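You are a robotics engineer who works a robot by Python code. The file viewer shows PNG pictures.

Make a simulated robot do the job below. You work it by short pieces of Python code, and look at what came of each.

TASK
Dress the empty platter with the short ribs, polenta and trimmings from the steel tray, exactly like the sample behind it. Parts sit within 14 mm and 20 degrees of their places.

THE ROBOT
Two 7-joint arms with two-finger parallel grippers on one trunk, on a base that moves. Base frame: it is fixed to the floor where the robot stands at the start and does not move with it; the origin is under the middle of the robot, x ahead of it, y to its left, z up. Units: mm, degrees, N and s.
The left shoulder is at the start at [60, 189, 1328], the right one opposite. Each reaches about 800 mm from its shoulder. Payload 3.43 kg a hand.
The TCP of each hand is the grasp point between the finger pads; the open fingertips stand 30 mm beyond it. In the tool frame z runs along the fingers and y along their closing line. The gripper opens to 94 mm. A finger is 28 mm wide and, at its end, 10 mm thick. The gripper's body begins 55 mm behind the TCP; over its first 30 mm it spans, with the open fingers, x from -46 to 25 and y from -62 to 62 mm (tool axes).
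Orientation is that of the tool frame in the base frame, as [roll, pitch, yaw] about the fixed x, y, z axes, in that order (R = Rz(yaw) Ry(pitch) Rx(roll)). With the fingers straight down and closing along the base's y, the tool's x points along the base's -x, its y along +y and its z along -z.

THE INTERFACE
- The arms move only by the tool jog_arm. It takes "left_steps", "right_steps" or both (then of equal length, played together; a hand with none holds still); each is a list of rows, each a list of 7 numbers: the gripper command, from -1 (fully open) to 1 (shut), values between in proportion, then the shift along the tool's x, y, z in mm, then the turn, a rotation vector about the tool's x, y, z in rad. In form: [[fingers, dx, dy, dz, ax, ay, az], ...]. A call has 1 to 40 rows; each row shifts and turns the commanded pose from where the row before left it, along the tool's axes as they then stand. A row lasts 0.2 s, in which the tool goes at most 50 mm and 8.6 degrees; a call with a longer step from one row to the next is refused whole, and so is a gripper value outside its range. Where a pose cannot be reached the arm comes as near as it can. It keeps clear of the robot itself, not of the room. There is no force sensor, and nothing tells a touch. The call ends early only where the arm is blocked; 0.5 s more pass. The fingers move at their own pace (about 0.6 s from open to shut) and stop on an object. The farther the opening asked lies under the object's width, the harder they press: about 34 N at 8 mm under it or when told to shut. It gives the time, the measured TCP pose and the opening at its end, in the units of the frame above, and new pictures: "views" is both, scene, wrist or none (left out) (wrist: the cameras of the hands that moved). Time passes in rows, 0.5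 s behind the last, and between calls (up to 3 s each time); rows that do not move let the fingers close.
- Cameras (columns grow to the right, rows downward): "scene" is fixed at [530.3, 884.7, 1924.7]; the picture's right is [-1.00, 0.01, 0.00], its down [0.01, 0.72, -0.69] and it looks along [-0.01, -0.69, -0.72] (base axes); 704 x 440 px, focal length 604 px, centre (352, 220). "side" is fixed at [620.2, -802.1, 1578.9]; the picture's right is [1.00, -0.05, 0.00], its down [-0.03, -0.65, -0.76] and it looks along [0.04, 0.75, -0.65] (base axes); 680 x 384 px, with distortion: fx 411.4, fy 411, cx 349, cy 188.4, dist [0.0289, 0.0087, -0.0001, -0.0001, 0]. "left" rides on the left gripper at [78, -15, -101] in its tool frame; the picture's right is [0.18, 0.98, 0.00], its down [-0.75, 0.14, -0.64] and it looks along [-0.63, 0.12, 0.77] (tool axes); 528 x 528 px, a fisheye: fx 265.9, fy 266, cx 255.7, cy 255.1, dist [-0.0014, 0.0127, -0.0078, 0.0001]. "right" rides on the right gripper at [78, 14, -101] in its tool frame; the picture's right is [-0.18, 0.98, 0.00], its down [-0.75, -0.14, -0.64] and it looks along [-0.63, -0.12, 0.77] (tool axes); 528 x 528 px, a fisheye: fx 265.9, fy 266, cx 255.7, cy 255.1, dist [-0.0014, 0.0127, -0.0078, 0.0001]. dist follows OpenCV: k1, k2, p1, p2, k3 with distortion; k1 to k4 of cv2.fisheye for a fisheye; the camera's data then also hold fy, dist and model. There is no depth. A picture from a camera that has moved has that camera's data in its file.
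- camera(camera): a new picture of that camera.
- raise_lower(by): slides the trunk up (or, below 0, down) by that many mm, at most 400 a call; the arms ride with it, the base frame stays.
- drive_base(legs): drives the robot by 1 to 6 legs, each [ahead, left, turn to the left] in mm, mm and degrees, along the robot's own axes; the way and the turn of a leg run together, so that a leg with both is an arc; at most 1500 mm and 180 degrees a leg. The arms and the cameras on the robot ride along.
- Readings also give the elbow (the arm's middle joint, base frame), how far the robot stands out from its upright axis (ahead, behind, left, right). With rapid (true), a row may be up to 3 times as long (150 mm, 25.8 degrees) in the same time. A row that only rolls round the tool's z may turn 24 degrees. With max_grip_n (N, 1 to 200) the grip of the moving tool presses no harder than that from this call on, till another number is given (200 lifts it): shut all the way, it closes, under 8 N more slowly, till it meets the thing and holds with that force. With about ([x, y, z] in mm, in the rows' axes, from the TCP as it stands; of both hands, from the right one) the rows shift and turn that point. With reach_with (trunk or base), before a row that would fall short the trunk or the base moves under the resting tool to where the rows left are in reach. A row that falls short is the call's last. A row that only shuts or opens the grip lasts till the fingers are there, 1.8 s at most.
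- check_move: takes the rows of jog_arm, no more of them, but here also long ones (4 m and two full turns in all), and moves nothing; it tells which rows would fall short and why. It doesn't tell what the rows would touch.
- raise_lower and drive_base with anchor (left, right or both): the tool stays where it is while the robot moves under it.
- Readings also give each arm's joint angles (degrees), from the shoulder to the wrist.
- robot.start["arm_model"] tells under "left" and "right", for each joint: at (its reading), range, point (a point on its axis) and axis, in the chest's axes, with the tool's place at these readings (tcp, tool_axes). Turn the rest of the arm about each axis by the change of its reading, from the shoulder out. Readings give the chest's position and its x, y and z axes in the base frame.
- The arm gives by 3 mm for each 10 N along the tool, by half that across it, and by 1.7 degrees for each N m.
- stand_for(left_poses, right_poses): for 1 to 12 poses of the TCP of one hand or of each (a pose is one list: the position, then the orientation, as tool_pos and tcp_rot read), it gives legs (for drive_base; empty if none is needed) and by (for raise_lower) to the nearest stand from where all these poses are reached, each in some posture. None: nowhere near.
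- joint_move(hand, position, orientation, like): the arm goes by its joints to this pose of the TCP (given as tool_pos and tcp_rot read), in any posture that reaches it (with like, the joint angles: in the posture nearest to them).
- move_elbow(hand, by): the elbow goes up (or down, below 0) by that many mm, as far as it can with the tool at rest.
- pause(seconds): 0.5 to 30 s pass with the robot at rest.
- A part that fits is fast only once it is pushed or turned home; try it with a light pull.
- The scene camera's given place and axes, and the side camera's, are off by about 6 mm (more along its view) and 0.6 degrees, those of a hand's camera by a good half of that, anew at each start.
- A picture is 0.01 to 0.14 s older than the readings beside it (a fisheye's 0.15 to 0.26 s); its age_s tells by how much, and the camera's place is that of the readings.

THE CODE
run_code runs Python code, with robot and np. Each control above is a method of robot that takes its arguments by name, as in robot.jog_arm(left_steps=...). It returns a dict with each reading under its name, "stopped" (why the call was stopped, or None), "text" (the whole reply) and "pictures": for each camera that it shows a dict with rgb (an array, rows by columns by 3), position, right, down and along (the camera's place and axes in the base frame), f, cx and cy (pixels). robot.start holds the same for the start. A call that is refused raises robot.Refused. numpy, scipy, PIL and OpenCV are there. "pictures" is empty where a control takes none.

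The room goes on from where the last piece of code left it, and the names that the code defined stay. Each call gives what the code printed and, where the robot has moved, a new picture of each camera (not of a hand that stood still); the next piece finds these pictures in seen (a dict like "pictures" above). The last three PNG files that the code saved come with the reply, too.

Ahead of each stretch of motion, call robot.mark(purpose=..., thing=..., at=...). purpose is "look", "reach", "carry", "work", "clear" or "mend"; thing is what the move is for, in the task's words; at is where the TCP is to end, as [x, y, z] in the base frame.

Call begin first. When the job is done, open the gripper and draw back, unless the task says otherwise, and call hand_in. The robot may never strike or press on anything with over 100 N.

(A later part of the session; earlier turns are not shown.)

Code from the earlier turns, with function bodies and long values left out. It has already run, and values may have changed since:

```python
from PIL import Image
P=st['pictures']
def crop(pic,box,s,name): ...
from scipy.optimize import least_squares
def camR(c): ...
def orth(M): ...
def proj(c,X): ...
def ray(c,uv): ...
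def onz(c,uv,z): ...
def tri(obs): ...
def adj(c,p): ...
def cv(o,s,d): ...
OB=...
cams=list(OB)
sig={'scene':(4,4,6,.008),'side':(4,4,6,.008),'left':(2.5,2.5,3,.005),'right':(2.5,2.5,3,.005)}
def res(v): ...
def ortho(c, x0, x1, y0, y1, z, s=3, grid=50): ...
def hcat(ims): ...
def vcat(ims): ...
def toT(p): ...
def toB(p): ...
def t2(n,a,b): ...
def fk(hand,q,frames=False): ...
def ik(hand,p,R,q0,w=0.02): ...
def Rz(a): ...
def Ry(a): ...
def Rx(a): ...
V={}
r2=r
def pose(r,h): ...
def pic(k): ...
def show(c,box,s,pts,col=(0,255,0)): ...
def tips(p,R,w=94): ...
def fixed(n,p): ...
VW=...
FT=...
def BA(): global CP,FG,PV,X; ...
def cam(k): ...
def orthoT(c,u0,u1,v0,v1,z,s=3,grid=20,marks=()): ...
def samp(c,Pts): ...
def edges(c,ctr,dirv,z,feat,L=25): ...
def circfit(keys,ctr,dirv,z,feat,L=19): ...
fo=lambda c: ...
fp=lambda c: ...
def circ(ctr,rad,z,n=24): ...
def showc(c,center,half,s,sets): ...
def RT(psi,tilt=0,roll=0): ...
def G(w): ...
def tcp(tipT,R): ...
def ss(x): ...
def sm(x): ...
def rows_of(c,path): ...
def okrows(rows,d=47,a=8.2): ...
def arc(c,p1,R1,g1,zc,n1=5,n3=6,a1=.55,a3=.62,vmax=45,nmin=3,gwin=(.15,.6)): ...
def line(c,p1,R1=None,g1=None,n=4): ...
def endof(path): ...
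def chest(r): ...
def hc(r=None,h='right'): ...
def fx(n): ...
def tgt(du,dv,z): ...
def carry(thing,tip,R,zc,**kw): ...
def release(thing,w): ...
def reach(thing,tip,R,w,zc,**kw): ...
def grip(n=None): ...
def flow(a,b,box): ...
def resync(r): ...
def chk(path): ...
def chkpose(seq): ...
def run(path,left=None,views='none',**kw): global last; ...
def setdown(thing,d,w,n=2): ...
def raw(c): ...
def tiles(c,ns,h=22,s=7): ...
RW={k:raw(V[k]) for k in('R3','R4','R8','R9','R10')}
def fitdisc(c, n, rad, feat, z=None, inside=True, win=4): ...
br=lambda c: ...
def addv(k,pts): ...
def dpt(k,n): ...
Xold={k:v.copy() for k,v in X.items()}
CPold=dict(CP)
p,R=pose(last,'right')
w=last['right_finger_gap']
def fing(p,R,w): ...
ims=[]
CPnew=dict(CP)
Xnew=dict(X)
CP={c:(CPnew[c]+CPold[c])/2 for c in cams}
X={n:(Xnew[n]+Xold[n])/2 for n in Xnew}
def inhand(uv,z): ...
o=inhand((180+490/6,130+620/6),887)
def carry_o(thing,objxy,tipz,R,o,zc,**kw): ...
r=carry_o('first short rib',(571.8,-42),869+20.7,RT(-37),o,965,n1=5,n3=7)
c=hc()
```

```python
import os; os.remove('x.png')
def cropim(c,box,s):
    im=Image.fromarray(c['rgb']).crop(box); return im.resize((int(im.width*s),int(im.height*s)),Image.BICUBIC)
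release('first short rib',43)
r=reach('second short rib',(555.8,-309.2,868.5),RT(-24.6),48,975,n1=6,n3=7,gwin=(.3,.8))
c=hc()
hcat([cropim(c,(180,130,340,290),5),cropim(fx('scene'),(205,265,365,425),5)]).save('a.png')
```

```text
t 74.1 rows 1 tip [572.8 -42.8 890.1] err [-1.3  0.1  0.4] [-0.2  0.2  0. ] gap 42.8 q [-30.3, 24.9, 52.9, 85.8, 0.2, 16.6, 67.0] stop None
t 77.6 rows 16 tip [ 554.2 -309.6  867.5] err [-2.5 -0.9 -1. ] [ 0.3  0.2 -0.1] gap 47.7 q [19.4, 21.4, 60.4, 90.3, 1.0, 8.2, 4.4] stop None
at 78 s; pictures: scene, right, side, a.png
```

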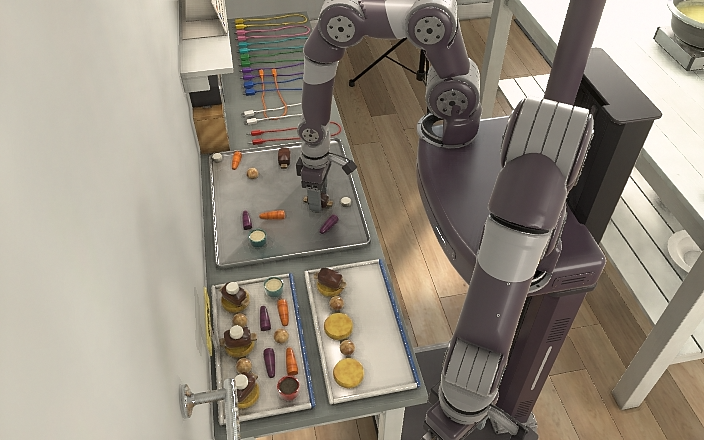

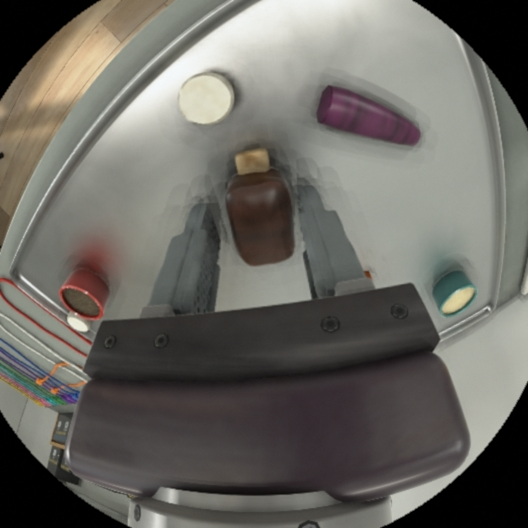

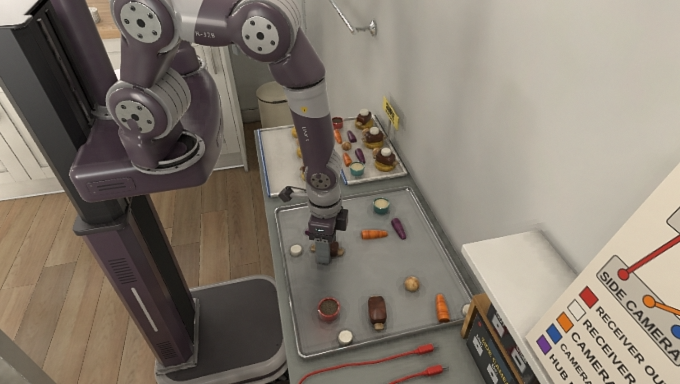

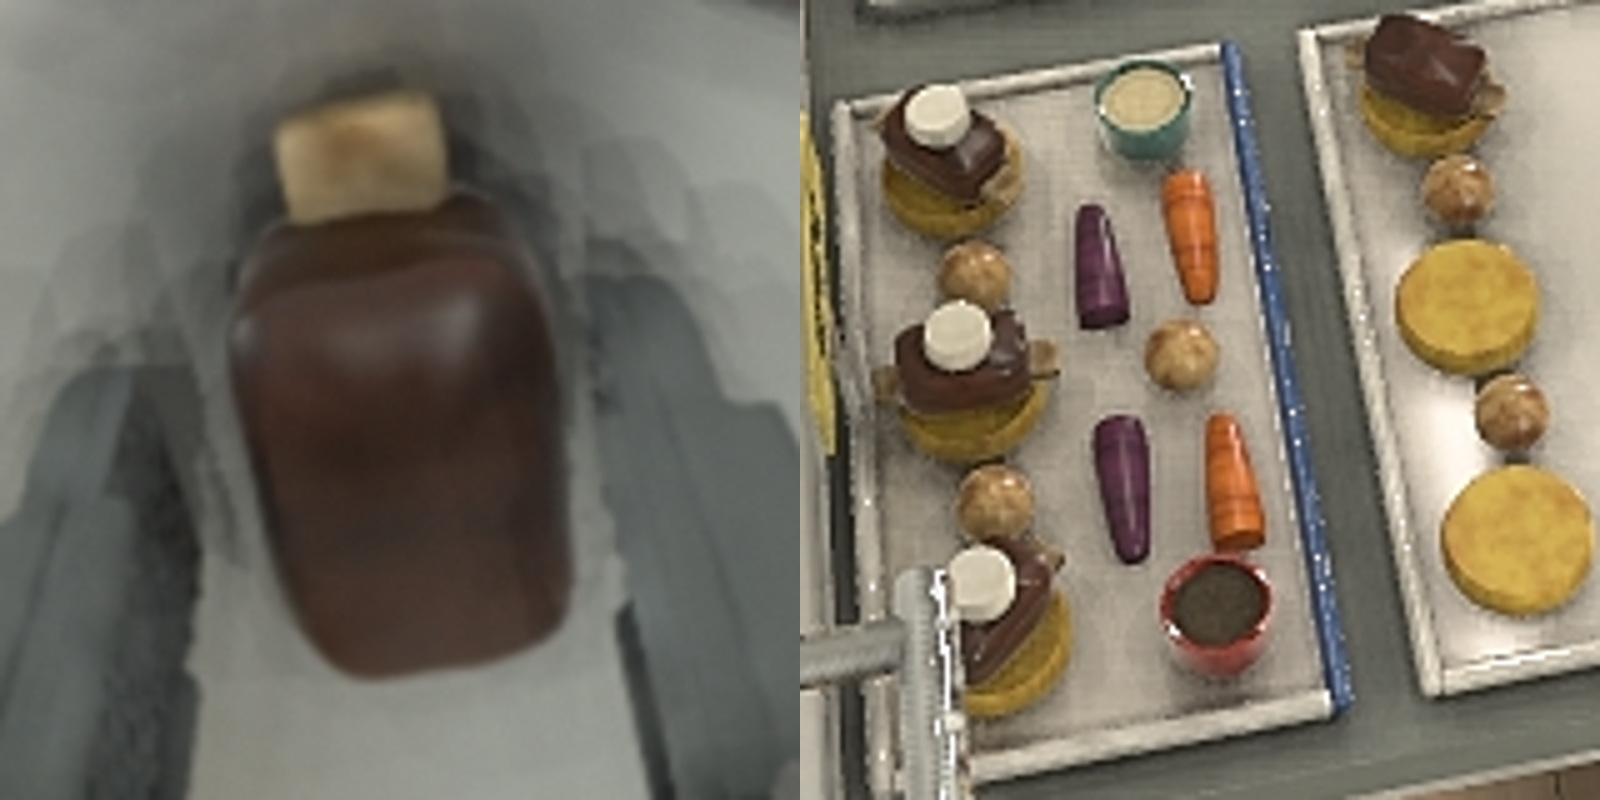

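```python
sc=fx('scene'); sd=fx('side')
def cmp(c,z,s=3.3,v0=-100,v1=240,grid=20):
    return vcat([orthoT(c,644.7,834.7,v0,v1,z,s,grid),orthoT(c,440,630,v0,v1,z,s,grid)])
hcat([vcat([orthoT(c,724.7,834.7,-100,20,887,6),orthoT(c,520,630,-100,20,887,6)]) for c in (sc,sd)]).save('b.png')
r=grip()
assert 26<r['right_finger_gap']<38
g1=hc()
r=carry_o('second short rib',(574.3,68.3),868.5+21.5,RT(0),np.array([3,0,-18]),975,n1=6,n3=7)
c=hc()
hcat([cropim(g1,(180,130,340,290),4),cropim(c,(180,130,340,290),4)]).save('a.png')
```

```text
t 79.1 rows 1 tip [ 555.6 -309.9  869.5] err [-1.2 -0.9  1. ] [-0.1  0.  -0.2] gap 34.5 q [19.3, 21.2, 60.4, 90.5, 0.0, 7.9, 5.4] stop None
t 83.5 rows 20 tip [575.8  69.1 889.5] err [-2.5  0.5 -0.5] [-0.1  0.1 -0.1] gap 34.5 q [-43.5, 36.0, 43.9, 73.3, 0.2, 26.7, 43.4] stop None
at 83 s; pictures: scene, right, side, b.png, a.png
```

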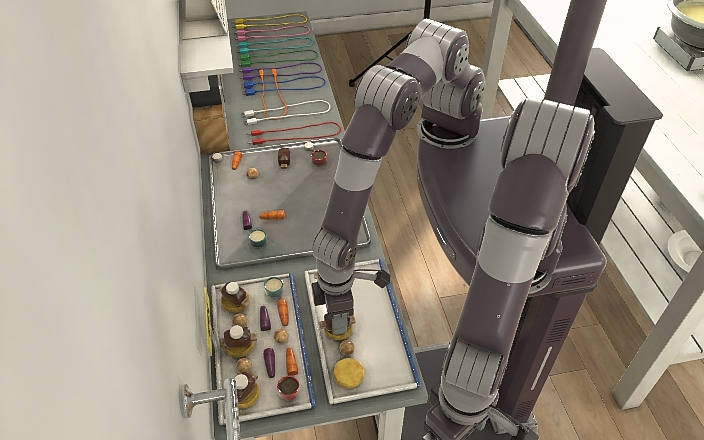

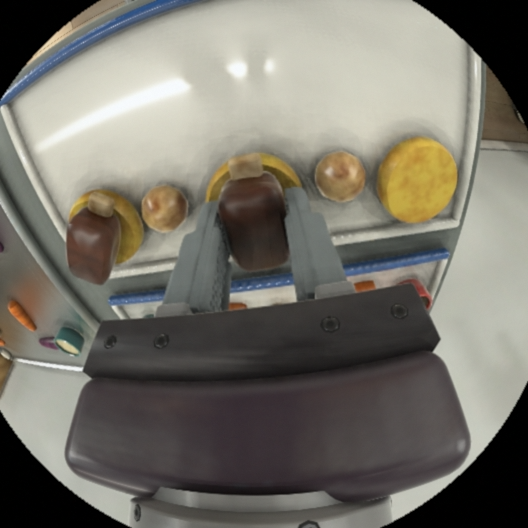

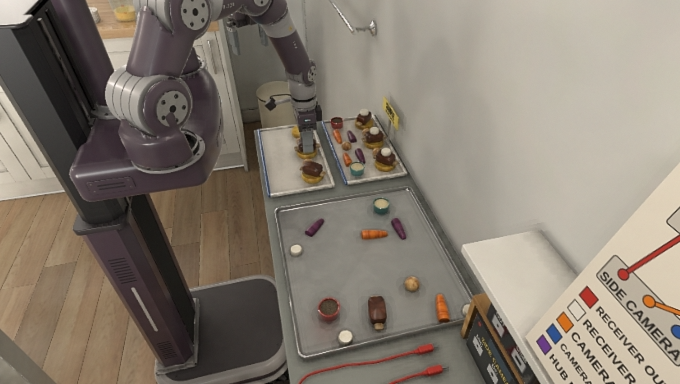

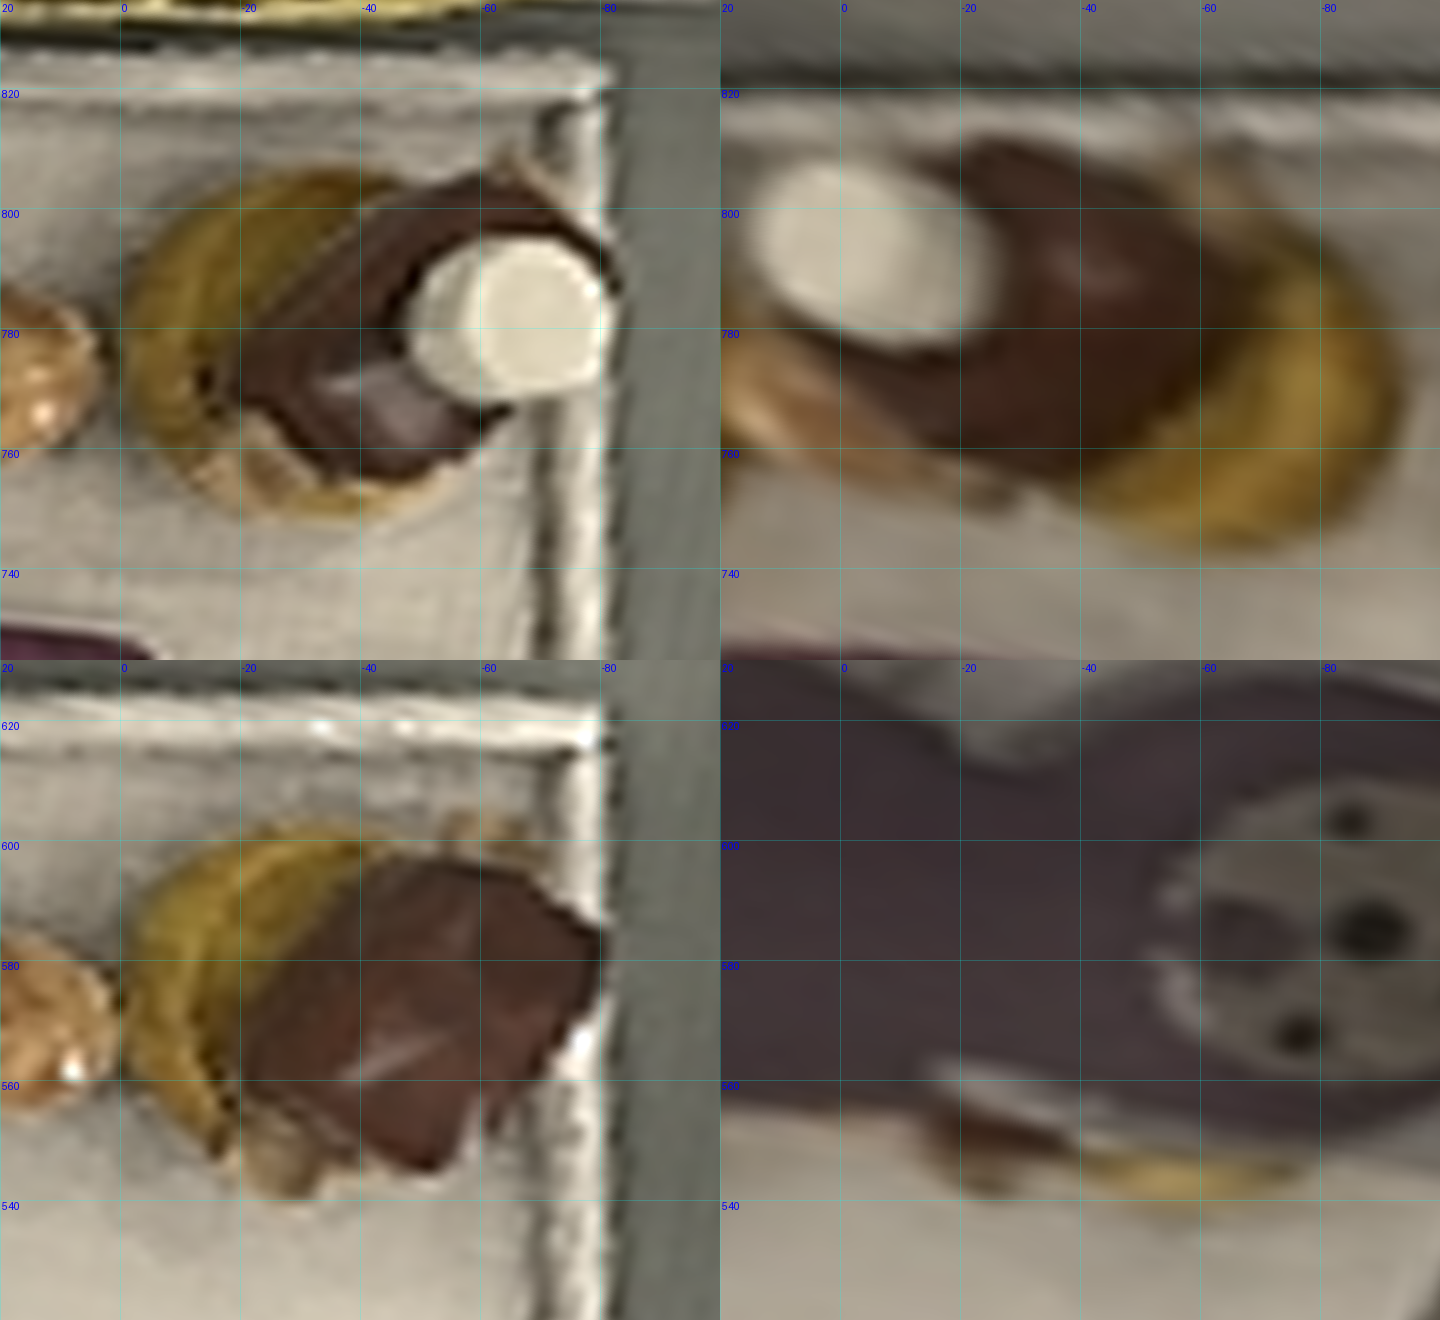

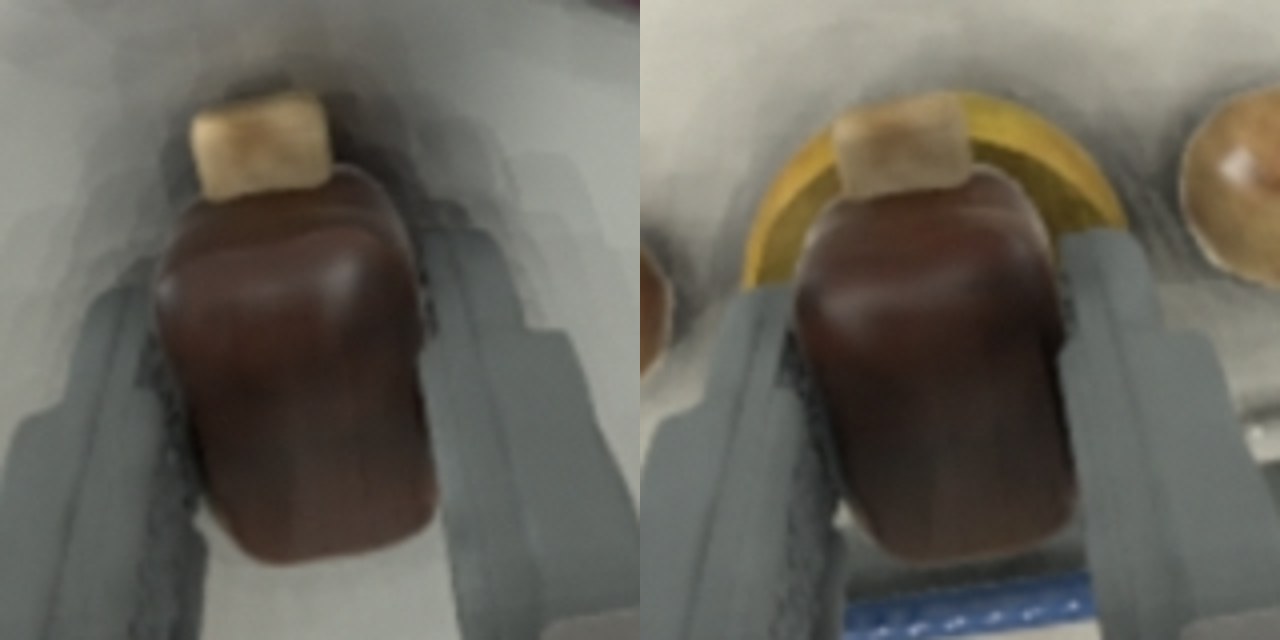

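```python
BIAS=np.array([-1.3,-0.2,0])
release('second short rib',43)
r=reach('third short rib',(616.4,-487.3,868.5),RT(80),48,978,n1=6,n3=7,gwin=(.3,.8))
c=hc()
hcat([cropim(c,(180,130,340,290),5),cropim(fx('scene'),(205,265,365,425),5)]).save('a.png')
```

```text
t 84.0 rows 1 tip [578.1  68.  891.2] err [-0.1 -0.5  1.2] [-0.2  0.2 -0.1] gap 42.6 q [-43.4, 36.1, 43.8, 73.2, 0.2, 26.9, 43.3] stop None
t 89.8 rows 25 tip [ 617.2 -487.1  867.8] err [-0.4 -0.2 -0.7] [0.4 0.1 0.1] gap 47.4 q [39.2, 44.0, 41.2, 65.5, 0.4, 29.6, -119.7] stop None
at 90 s; pictures: scene, right, side, a.png
```

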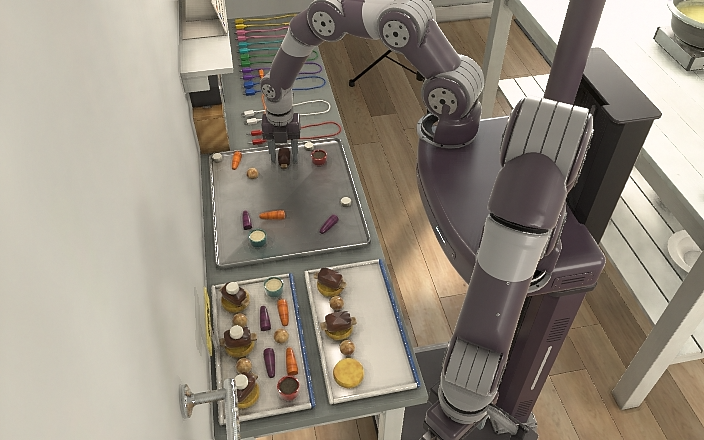

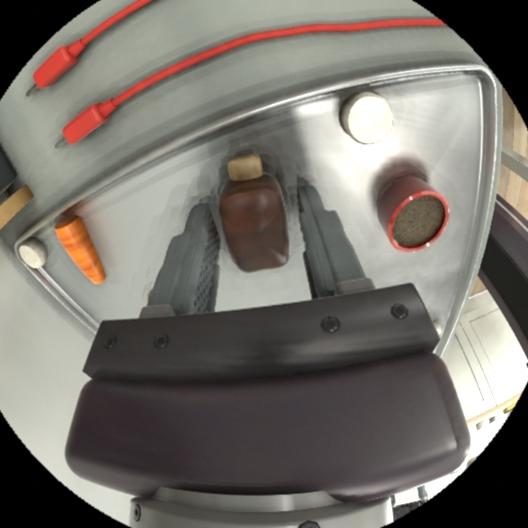

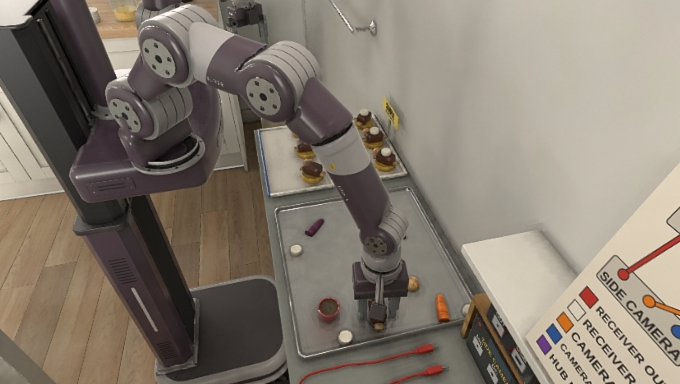

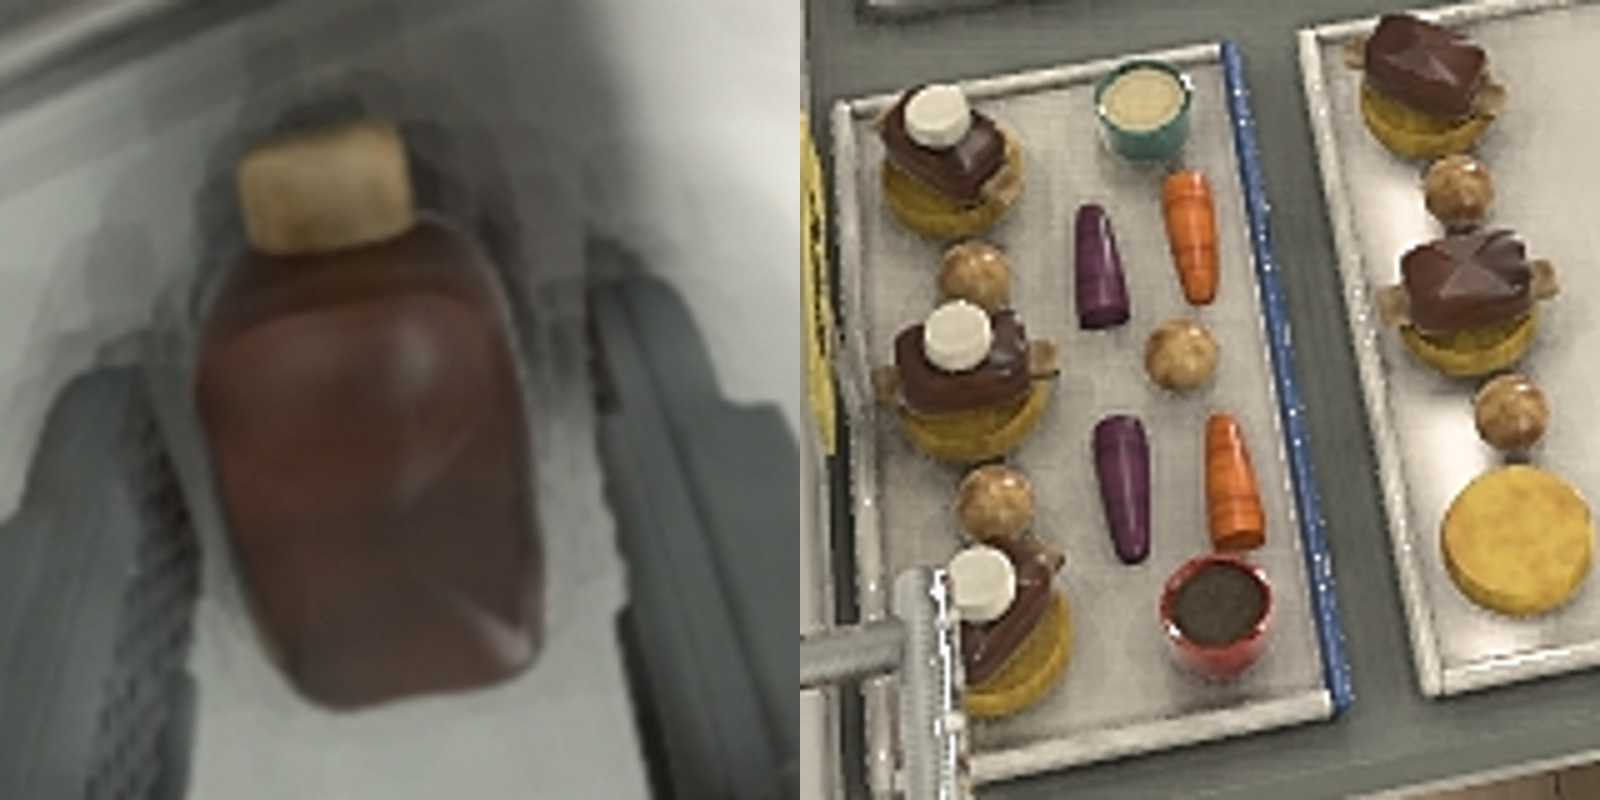

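```python
RW['R11']=seen['right']
r=grip()
assert 26<r['right_finger_gap']<38
g1=hc()
r=carry_o('third short rib',(575,178),868.5+21.3,RT(39),np.array([0,0,-18]),980,n1=6,n3=7)
c=hc()
hcat([cropim(g1,(180,130,340,290),4),cropim(c,(180,130,340,290),4)]).save('a.png')
c11=adj(RW['R11'],CP['right'])
hcat([show(c11,(0,170,130,310),6,X),cropim(V['R8'],(0,210,90,320),7.6)]).save('b.png')
```

```text
t 91.2 rows 1 tip [ 616.1 -487.5  868. ] err [-1.5 -0.6 -0.5] [0.4 0.1 0.1] gap 34.5 q [39.1, 43.7, 41.3, 65.7, 0.5, 29.4, -119.7] stop None
t 97.8 rows 28 tip [576.7 176.3 889.6] err [ 0.4 -1.9 -0.2] [-0.  -0.  -0.1] gap 34.5 q [-52.8, 52.0, 32.4, 55.2, 0.0, 40.4, 13.8] stop None
at 98 s; pictures: scene, right, side, a.png, b.png
```

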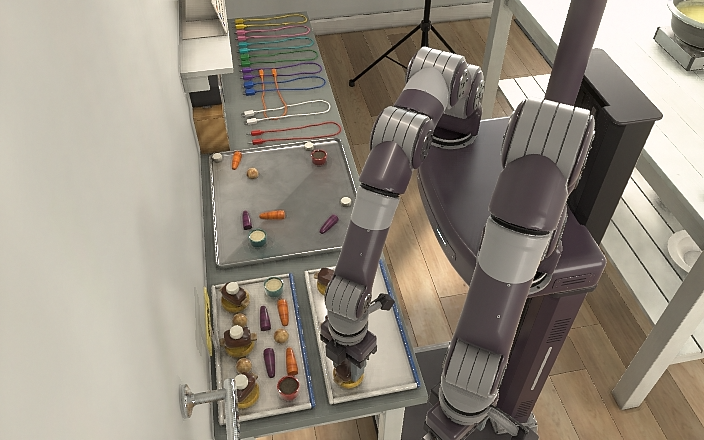

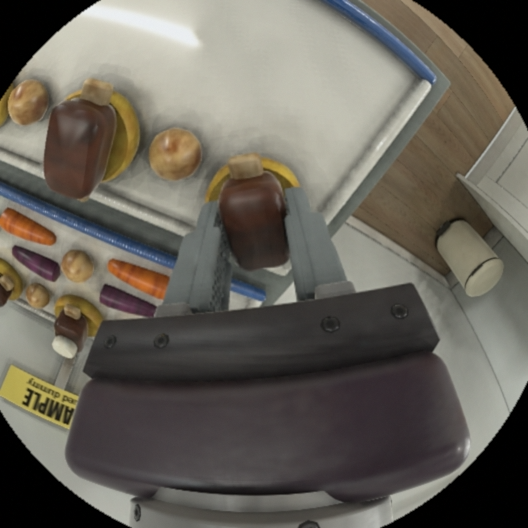

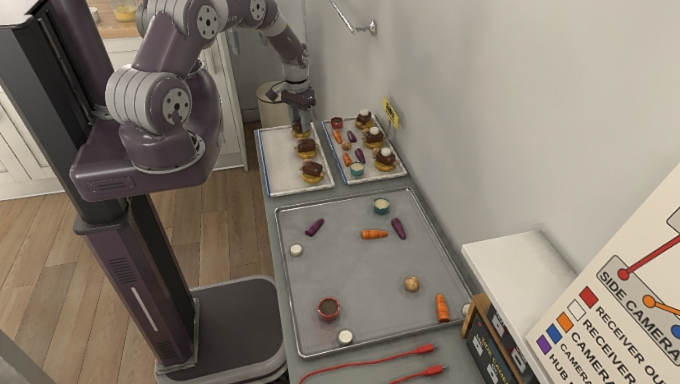

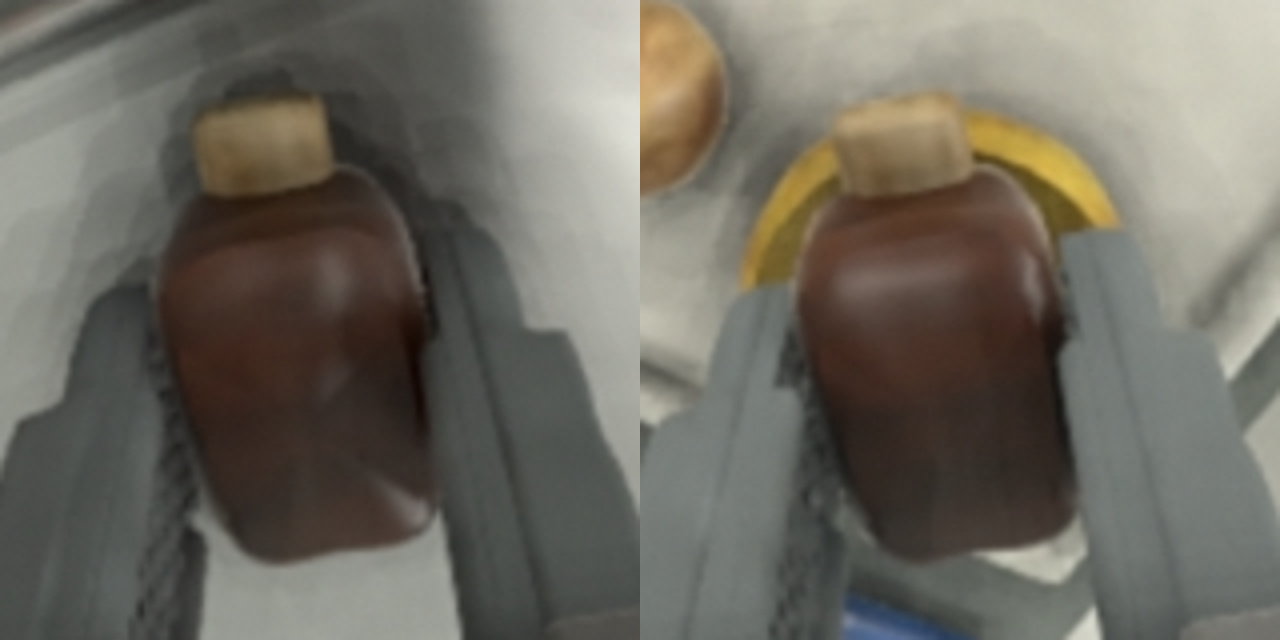

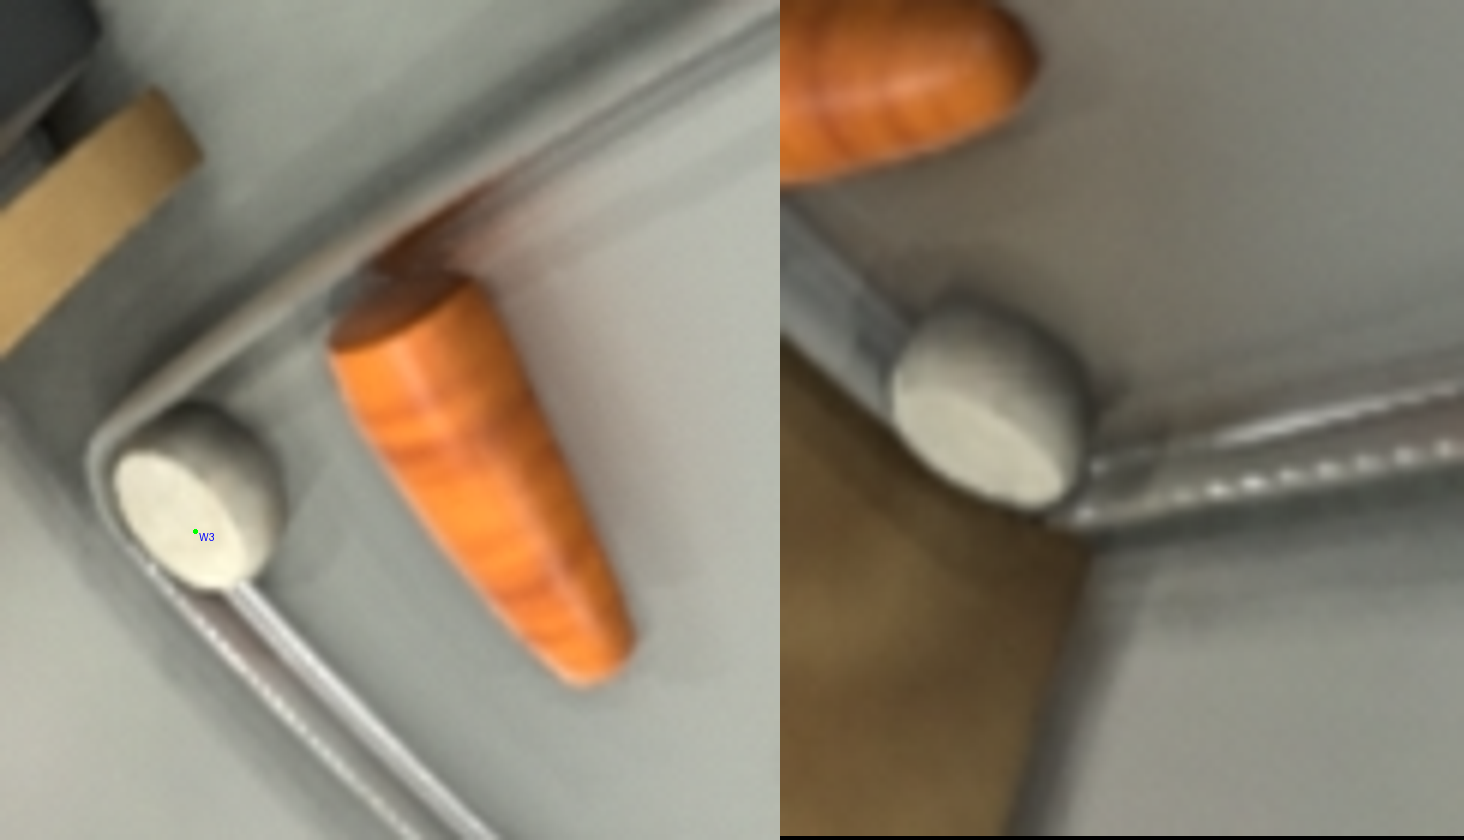

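```python
addv('R11',{'W2':dpt('R11','W2'),'r':dpt('R11','r'),'W3':(178/6,170+520/6)})
UNS={'R3','R8','R9','R10','R11'}
import inspect
def BA2():
    global X,CP,PV,FG
    names=sorted({n for c in OB for n in OB[c]}); hv=[k for k in VW if VW[k][0] in('left','right')]; nh=len(hv)
    def un(v): return {c:v[6*i:6*i+6] for i,c in enumerate(cams)},{k:v[24+6*i:30+6*i] for i,k in enumerate(hv)},v[24+6*nh:27+6*nh],dict(zip(names,v[27+6*nh:].reshape(-1,3)))
    def res(v):
        cp,pv,fg,X=un(v); out=[]
        for c in cams:
            s=sig[c]; out+=list(cp[c]/np.array([s[0],s[1],s[2],s[3],s[3],s[3]]))
        for k in hv:
            d=camR(VW[k][1]).T@pv[k][:3]
            out+=list(d/(np.array([1.2,1.2,4]) if k in UNS else .7))+list(pv[k][3:]/.0015)
        for k,(c,pc) in VW.items():
            C=adj(pc,cp[c]+pv.get(k,0)); ns=list(OB[k])
            out+=list(((proj(C,[X[n] for n in ns])-np.array([OB[k][n] for n in ns]))/0.5).ravel())
        for h,k in (('right','R2'),('left','L2')):
            p,R=pose(r2,h); C=adj(VW[k][1],cp[h])
            for (x,sy),uv in FT[h].items(): out+=list((proj(C,p+R@np.array([x*fg[1],sy*fg[0],fg[2]]))[0]-uv)/0.7)
        out+=[(fg[0]-48)/3,(fg[1]-1)/.05,(fg[2]-30)/1.]
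        for g in (['P1','P2','P3'],['O1','O2','O3'],['W1','W2','W3'],['r','t'],['EFR','EBR','EBL','EFL','SFR','SBR','SFL'],['SwR','SwM','SwL'],['SoF','SoR','SoL'],['St','Sr']):
            z=np.array([X[n][2] for n in g]); out+=list((z-z.mean())/0.5)
        return np.array(out)
    v0=np.r_[np.concatenate([CP[c] for c in cams]),np.zeros(6*nh),48,1,30,np.array([X[n] for n in names]).ravel()]
    s=least_squares(res,v0,loss='soft_l1',x_scale='jac',max_nfev=30)
    CP,PV,FG,X=un(s.x); print('cost',s.cost,len(s.fun),'fg',FG.round(2).tolist())
    for c in cams: print(c,CP[c][:3],np.degrees(CP[c][3:]).round(2).tolist())
    for k in hv: print(k,toT(camR(VW[k][1]).T@PV[k][:3]),np.degrees(PV[k][3:]).round(2).tolist())
    for n in names: print(n,toT(X[n]),max(np.abs(proj(cam(k),X[n])[0]-OB[k][n]).max() for k in OB if n in OB[k]).round(1))
BA2(); C0={c:cam(c) for c in cams}
vcat([hcat([orthoT(cam('R2'),505,585,-265,-185,868,6,10),orthoT(cam('R2'),700,770,-325,-245,868,6,10),orthoT(cam('R2'),630,710,-320,-250,868,6,10)]),
hcat([orthoT(cam('R4'),505,585,-265,-185,868,6,10),orthoT(cam('R7'),700,770,-325,-245,868,6,10),orthoT(cam('R7'),630,710,-320,-250,868,6,10)])]).save('a.png')
vcat([hcat([orthoT(cam(k),715,835,-570,-460,z,4.3,10) for k in('R7','R11','scene')]) for z in(868,876)]).save('b.png')
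```

```text
cost 41.41013628932649 415 fg [48.09, 0.97, 29.43]
scene [ 3.3  0.9 -2.8] [0.16, -0.08, -0.13]
side [ 2.8  0.7 -2.3] [0.06, 0.06, 0.01]
left [-3.1  2.2  7.9] [0.01, 0.02, 0.35]
right [-2.2 -2.   1.3] [0.0, 0.14, 0.24]
left [-0.6  0.4 -0.1] [0.03, 0.07, -0.02]
right [0.1 0.6 0.3] [-0.01, 0.06, 0.01]
R1 [ 0.5 -0.4  0.1] [-0.03, -0.04, -0.0]
R2 [-0.2 -0.   0.3] [0.0, 0.02, -0.0]
L1 [ 0.2 -0.2 -0.6] [0.0, -0.03, 0.0]
L2 [-0.2 -0.1  0.5] [-0.01, -0.02, 0.04]
R3 [ 1.8  0.1 -0.7] [-0.01, 0.0, 0.02]
R4 [ 0.4  0.  -0.3] [-0.01, -0.0, 0.0]
R7 [ 0.  -0.  -0.6] [0.02, -0.0, 0.03]
R8 [-1.  -0.4  3. ] [0.01, -0.01, -0.01]
R9 [-0.3  0.2  0.5] [0.0, -0.01, 0.0]
R10 [-0.2 -1.9  3.7] [-0.01, -0.0, -0.0]
R11 [-0.6  0.6  0.9] [-0.0, 0.01, -0.01]
EBL [619.2 227.5 869.4] 0.6
EBR [619.  -90.  869.8] 1.1
EFL [450.  226.9 869.7] 0.4
EFR [449.4 -90.8 869.5] 0.8
O1 [ 706.5 -444.   872.5] 0.1
O2 [ 797.  -323.4  872.5] 0.5
O3 [ 778.7 -192.   872.4] 0.5
P1 [ 552.2 -391.9  877.6] 0.8
P2 [ 638.3 -385.6  877.9] 0.5
P3 [ 732.5 -374.5  877.8] 0.3
SBR [824.  -90.5 869.7] 0.2
SFL [655.3 226.5 869.7] 0.7
SFR [654.5 -90.5 869.5] 0.5
SoF [694.   68.2 876.2] 0.5
SoL [774.1 121.6 876.5] 0.3
SoR [773.9  13.3 876.6] 0.4
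Sr [694.5 190.  890.1] 0.4
St [694.5 -54.3 890. ] 0.6
SwL [778.8 177.  918. ] 0.5
SwM [778.8  67.1 918.1] 0.4
SwR [779.3 -43.  918.2] 0.2
W1 [ 488.  -292.9  875. ] 0.5
W2 [ 545.2 -525.6  875.2] 0.8
W3 [ 794.3 -530.1  875. ] 0.3
r [ 526.9 -464.9  886.5] 0.8
t [ 715.1 -208.5  886. ] 0.3
at 98 s; pictures: a.png, b.png
```

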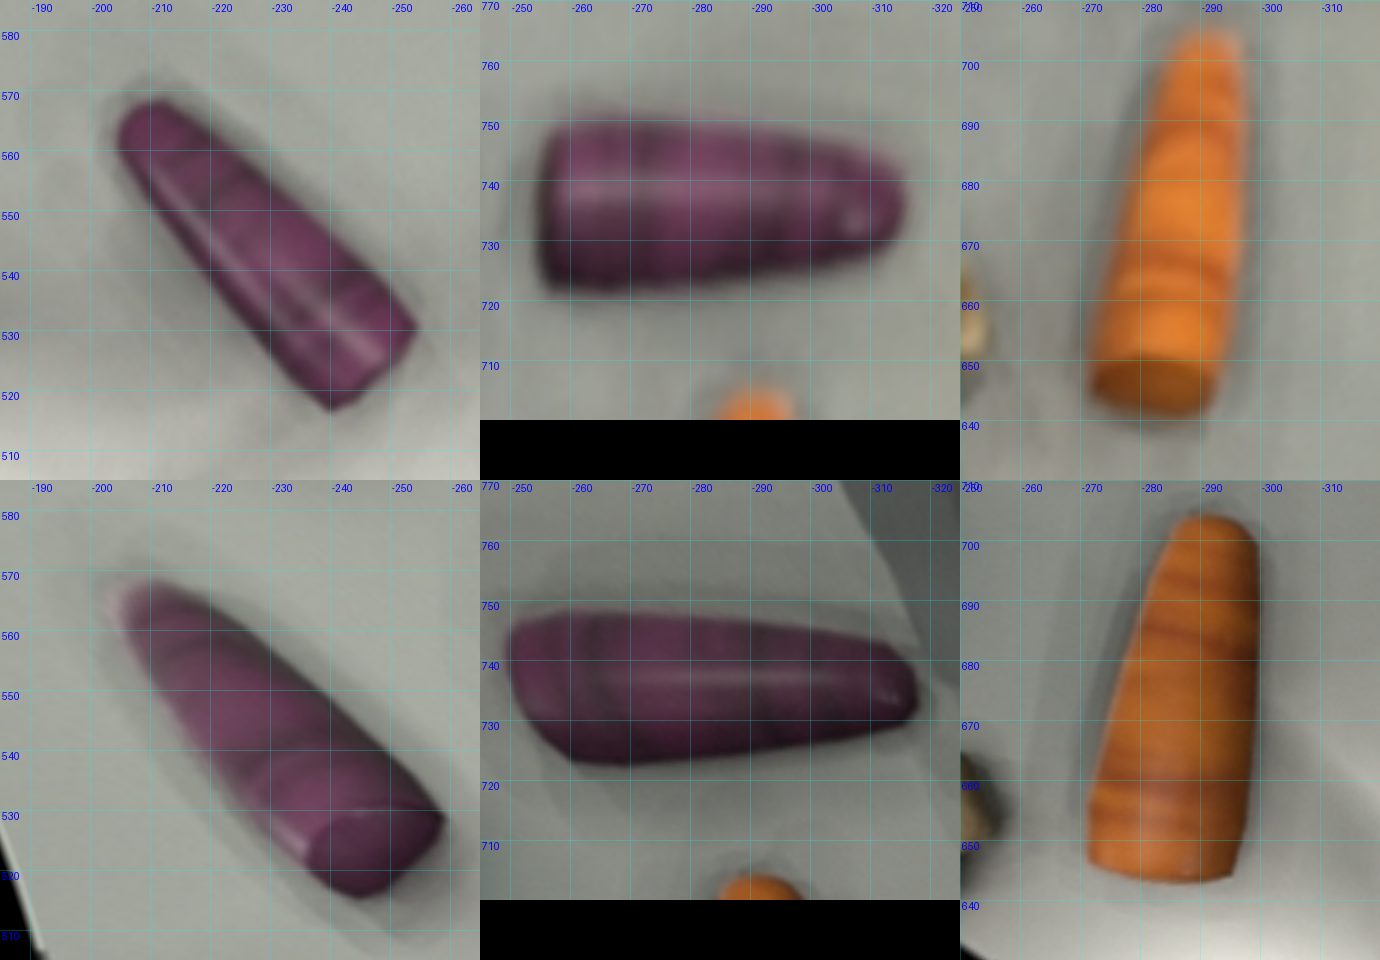

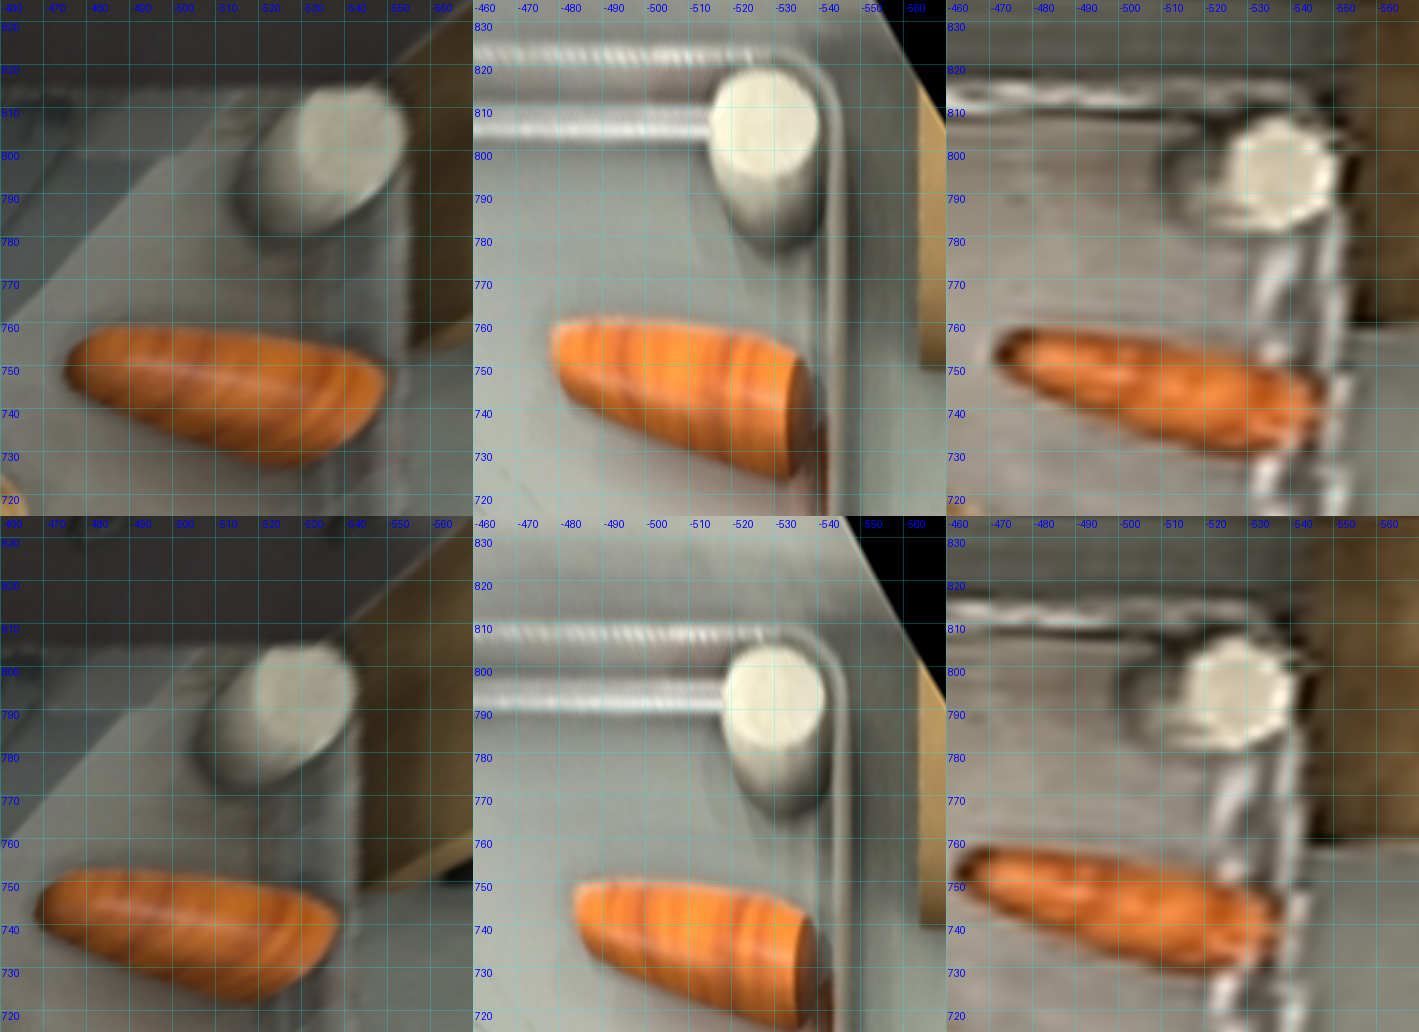

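```python
EC=np.array([534.4,68.3]); BIAS=np.array([-0.8,-0.5,0])
release('third short rib',43)
r=reach('first purple carrot',(541.9,-229.8,864.5),RT(43.4),36,978,n1=6,n3=8,gwin=(.3,.8))
c=hc()
hcat([cropim(c,(180,130,340,290),5),cropim(fx('scene'),(205,265,375,425),5)]).save('a.png')
```

```text
t 98.4 rows 1 tip [576.5 176.5 889.6] err [ 0.3 -1.7 -0.2] [-0.1  0.1 -0.1] gap 42.3 q [-52.8, 52.1, 32.3, 55.1, 0.0, 40.5, 13.8] stop None
t 103.1 rows 21 tip [ 541.3 -230.5  864.5] err [-1.5 -1.1  0. ] [-0.1 -0.1  0. ] gap 36.7 q [3.5, 18.2, 63.8, 94.7, -1.7, 3.1, -45.4] stop None
at 103 s; pictures: scene, right, side, a.png
```

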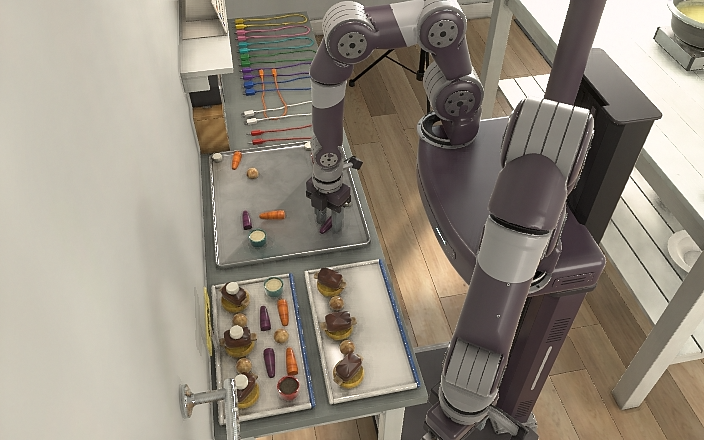

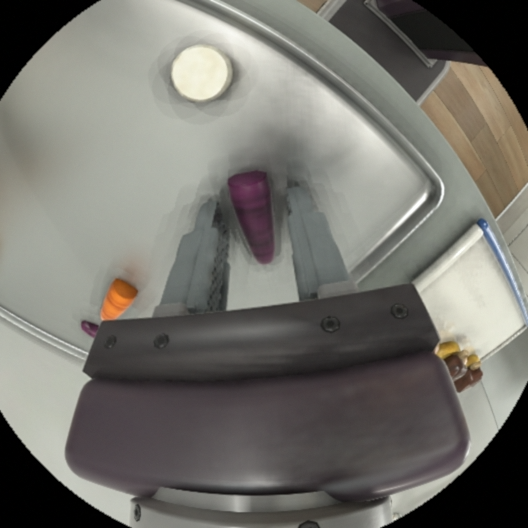

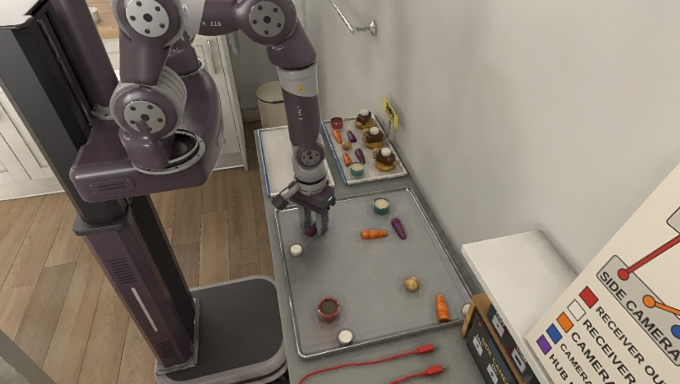

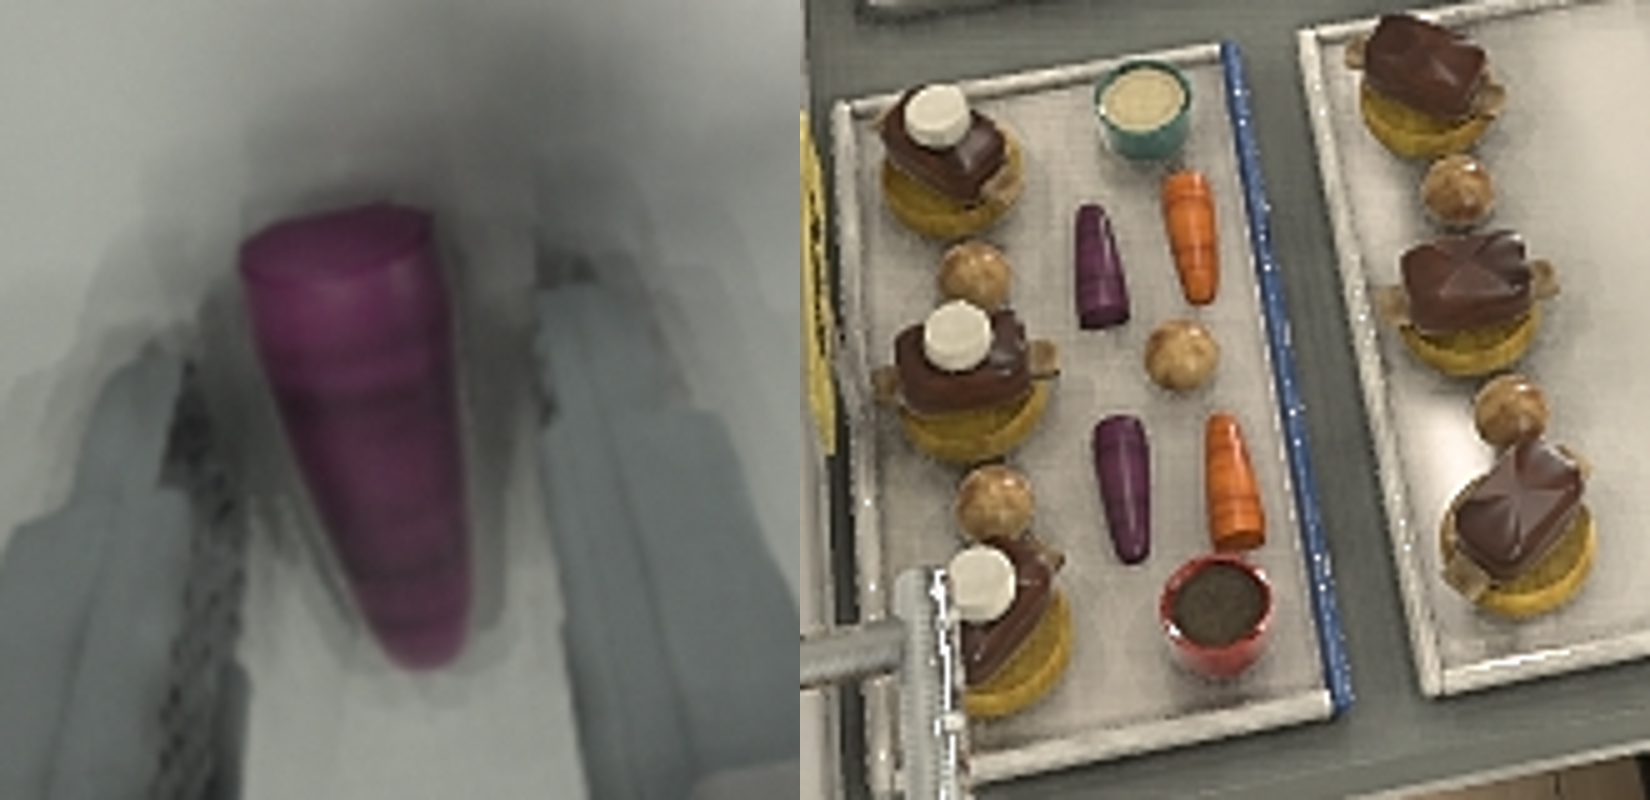

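```python
r=grip(8)
assert 14<r['right_finger_gap']<25
g1=hc()
r=carry('first purple carrot',tgt(-16,50,868.6),RT(90),965,n1=6,n3=8)
c=hc()
hcat([cropim(g1,(180,130,340,290),4),cropim(c,(180,130,340,290),4)]).save('a.png')
orthoT(c,470,600,40,200,872,6,10,marks=[(*tgt(-16,25,0)[:2],1),(*tgt(-16,85,0)[:2],1)]).save('b.png')
```

```text
t 104.6 rows 1 tip [ 541.2 -229.8  863.9] err [-1.4 -0.4 -0.6] [-0.1  0.1 -0.1] gap 21.4 q [3.6, 18.5, 63.4, 95.0, -0.3, 3.1, -46.7] stop None
t 108.7 rows 19 tip [520.  118.1 868.1] err [ 0.8 -0.6 -0.5] [-0.2 -0.  -0.3] gap 21.4 q [-54.3, 39.6, 44.0, 71.7, -0.2, 24.8, -35.3] stop None
at 109 s; pictures: scene, right, side, a.png, b.png
```

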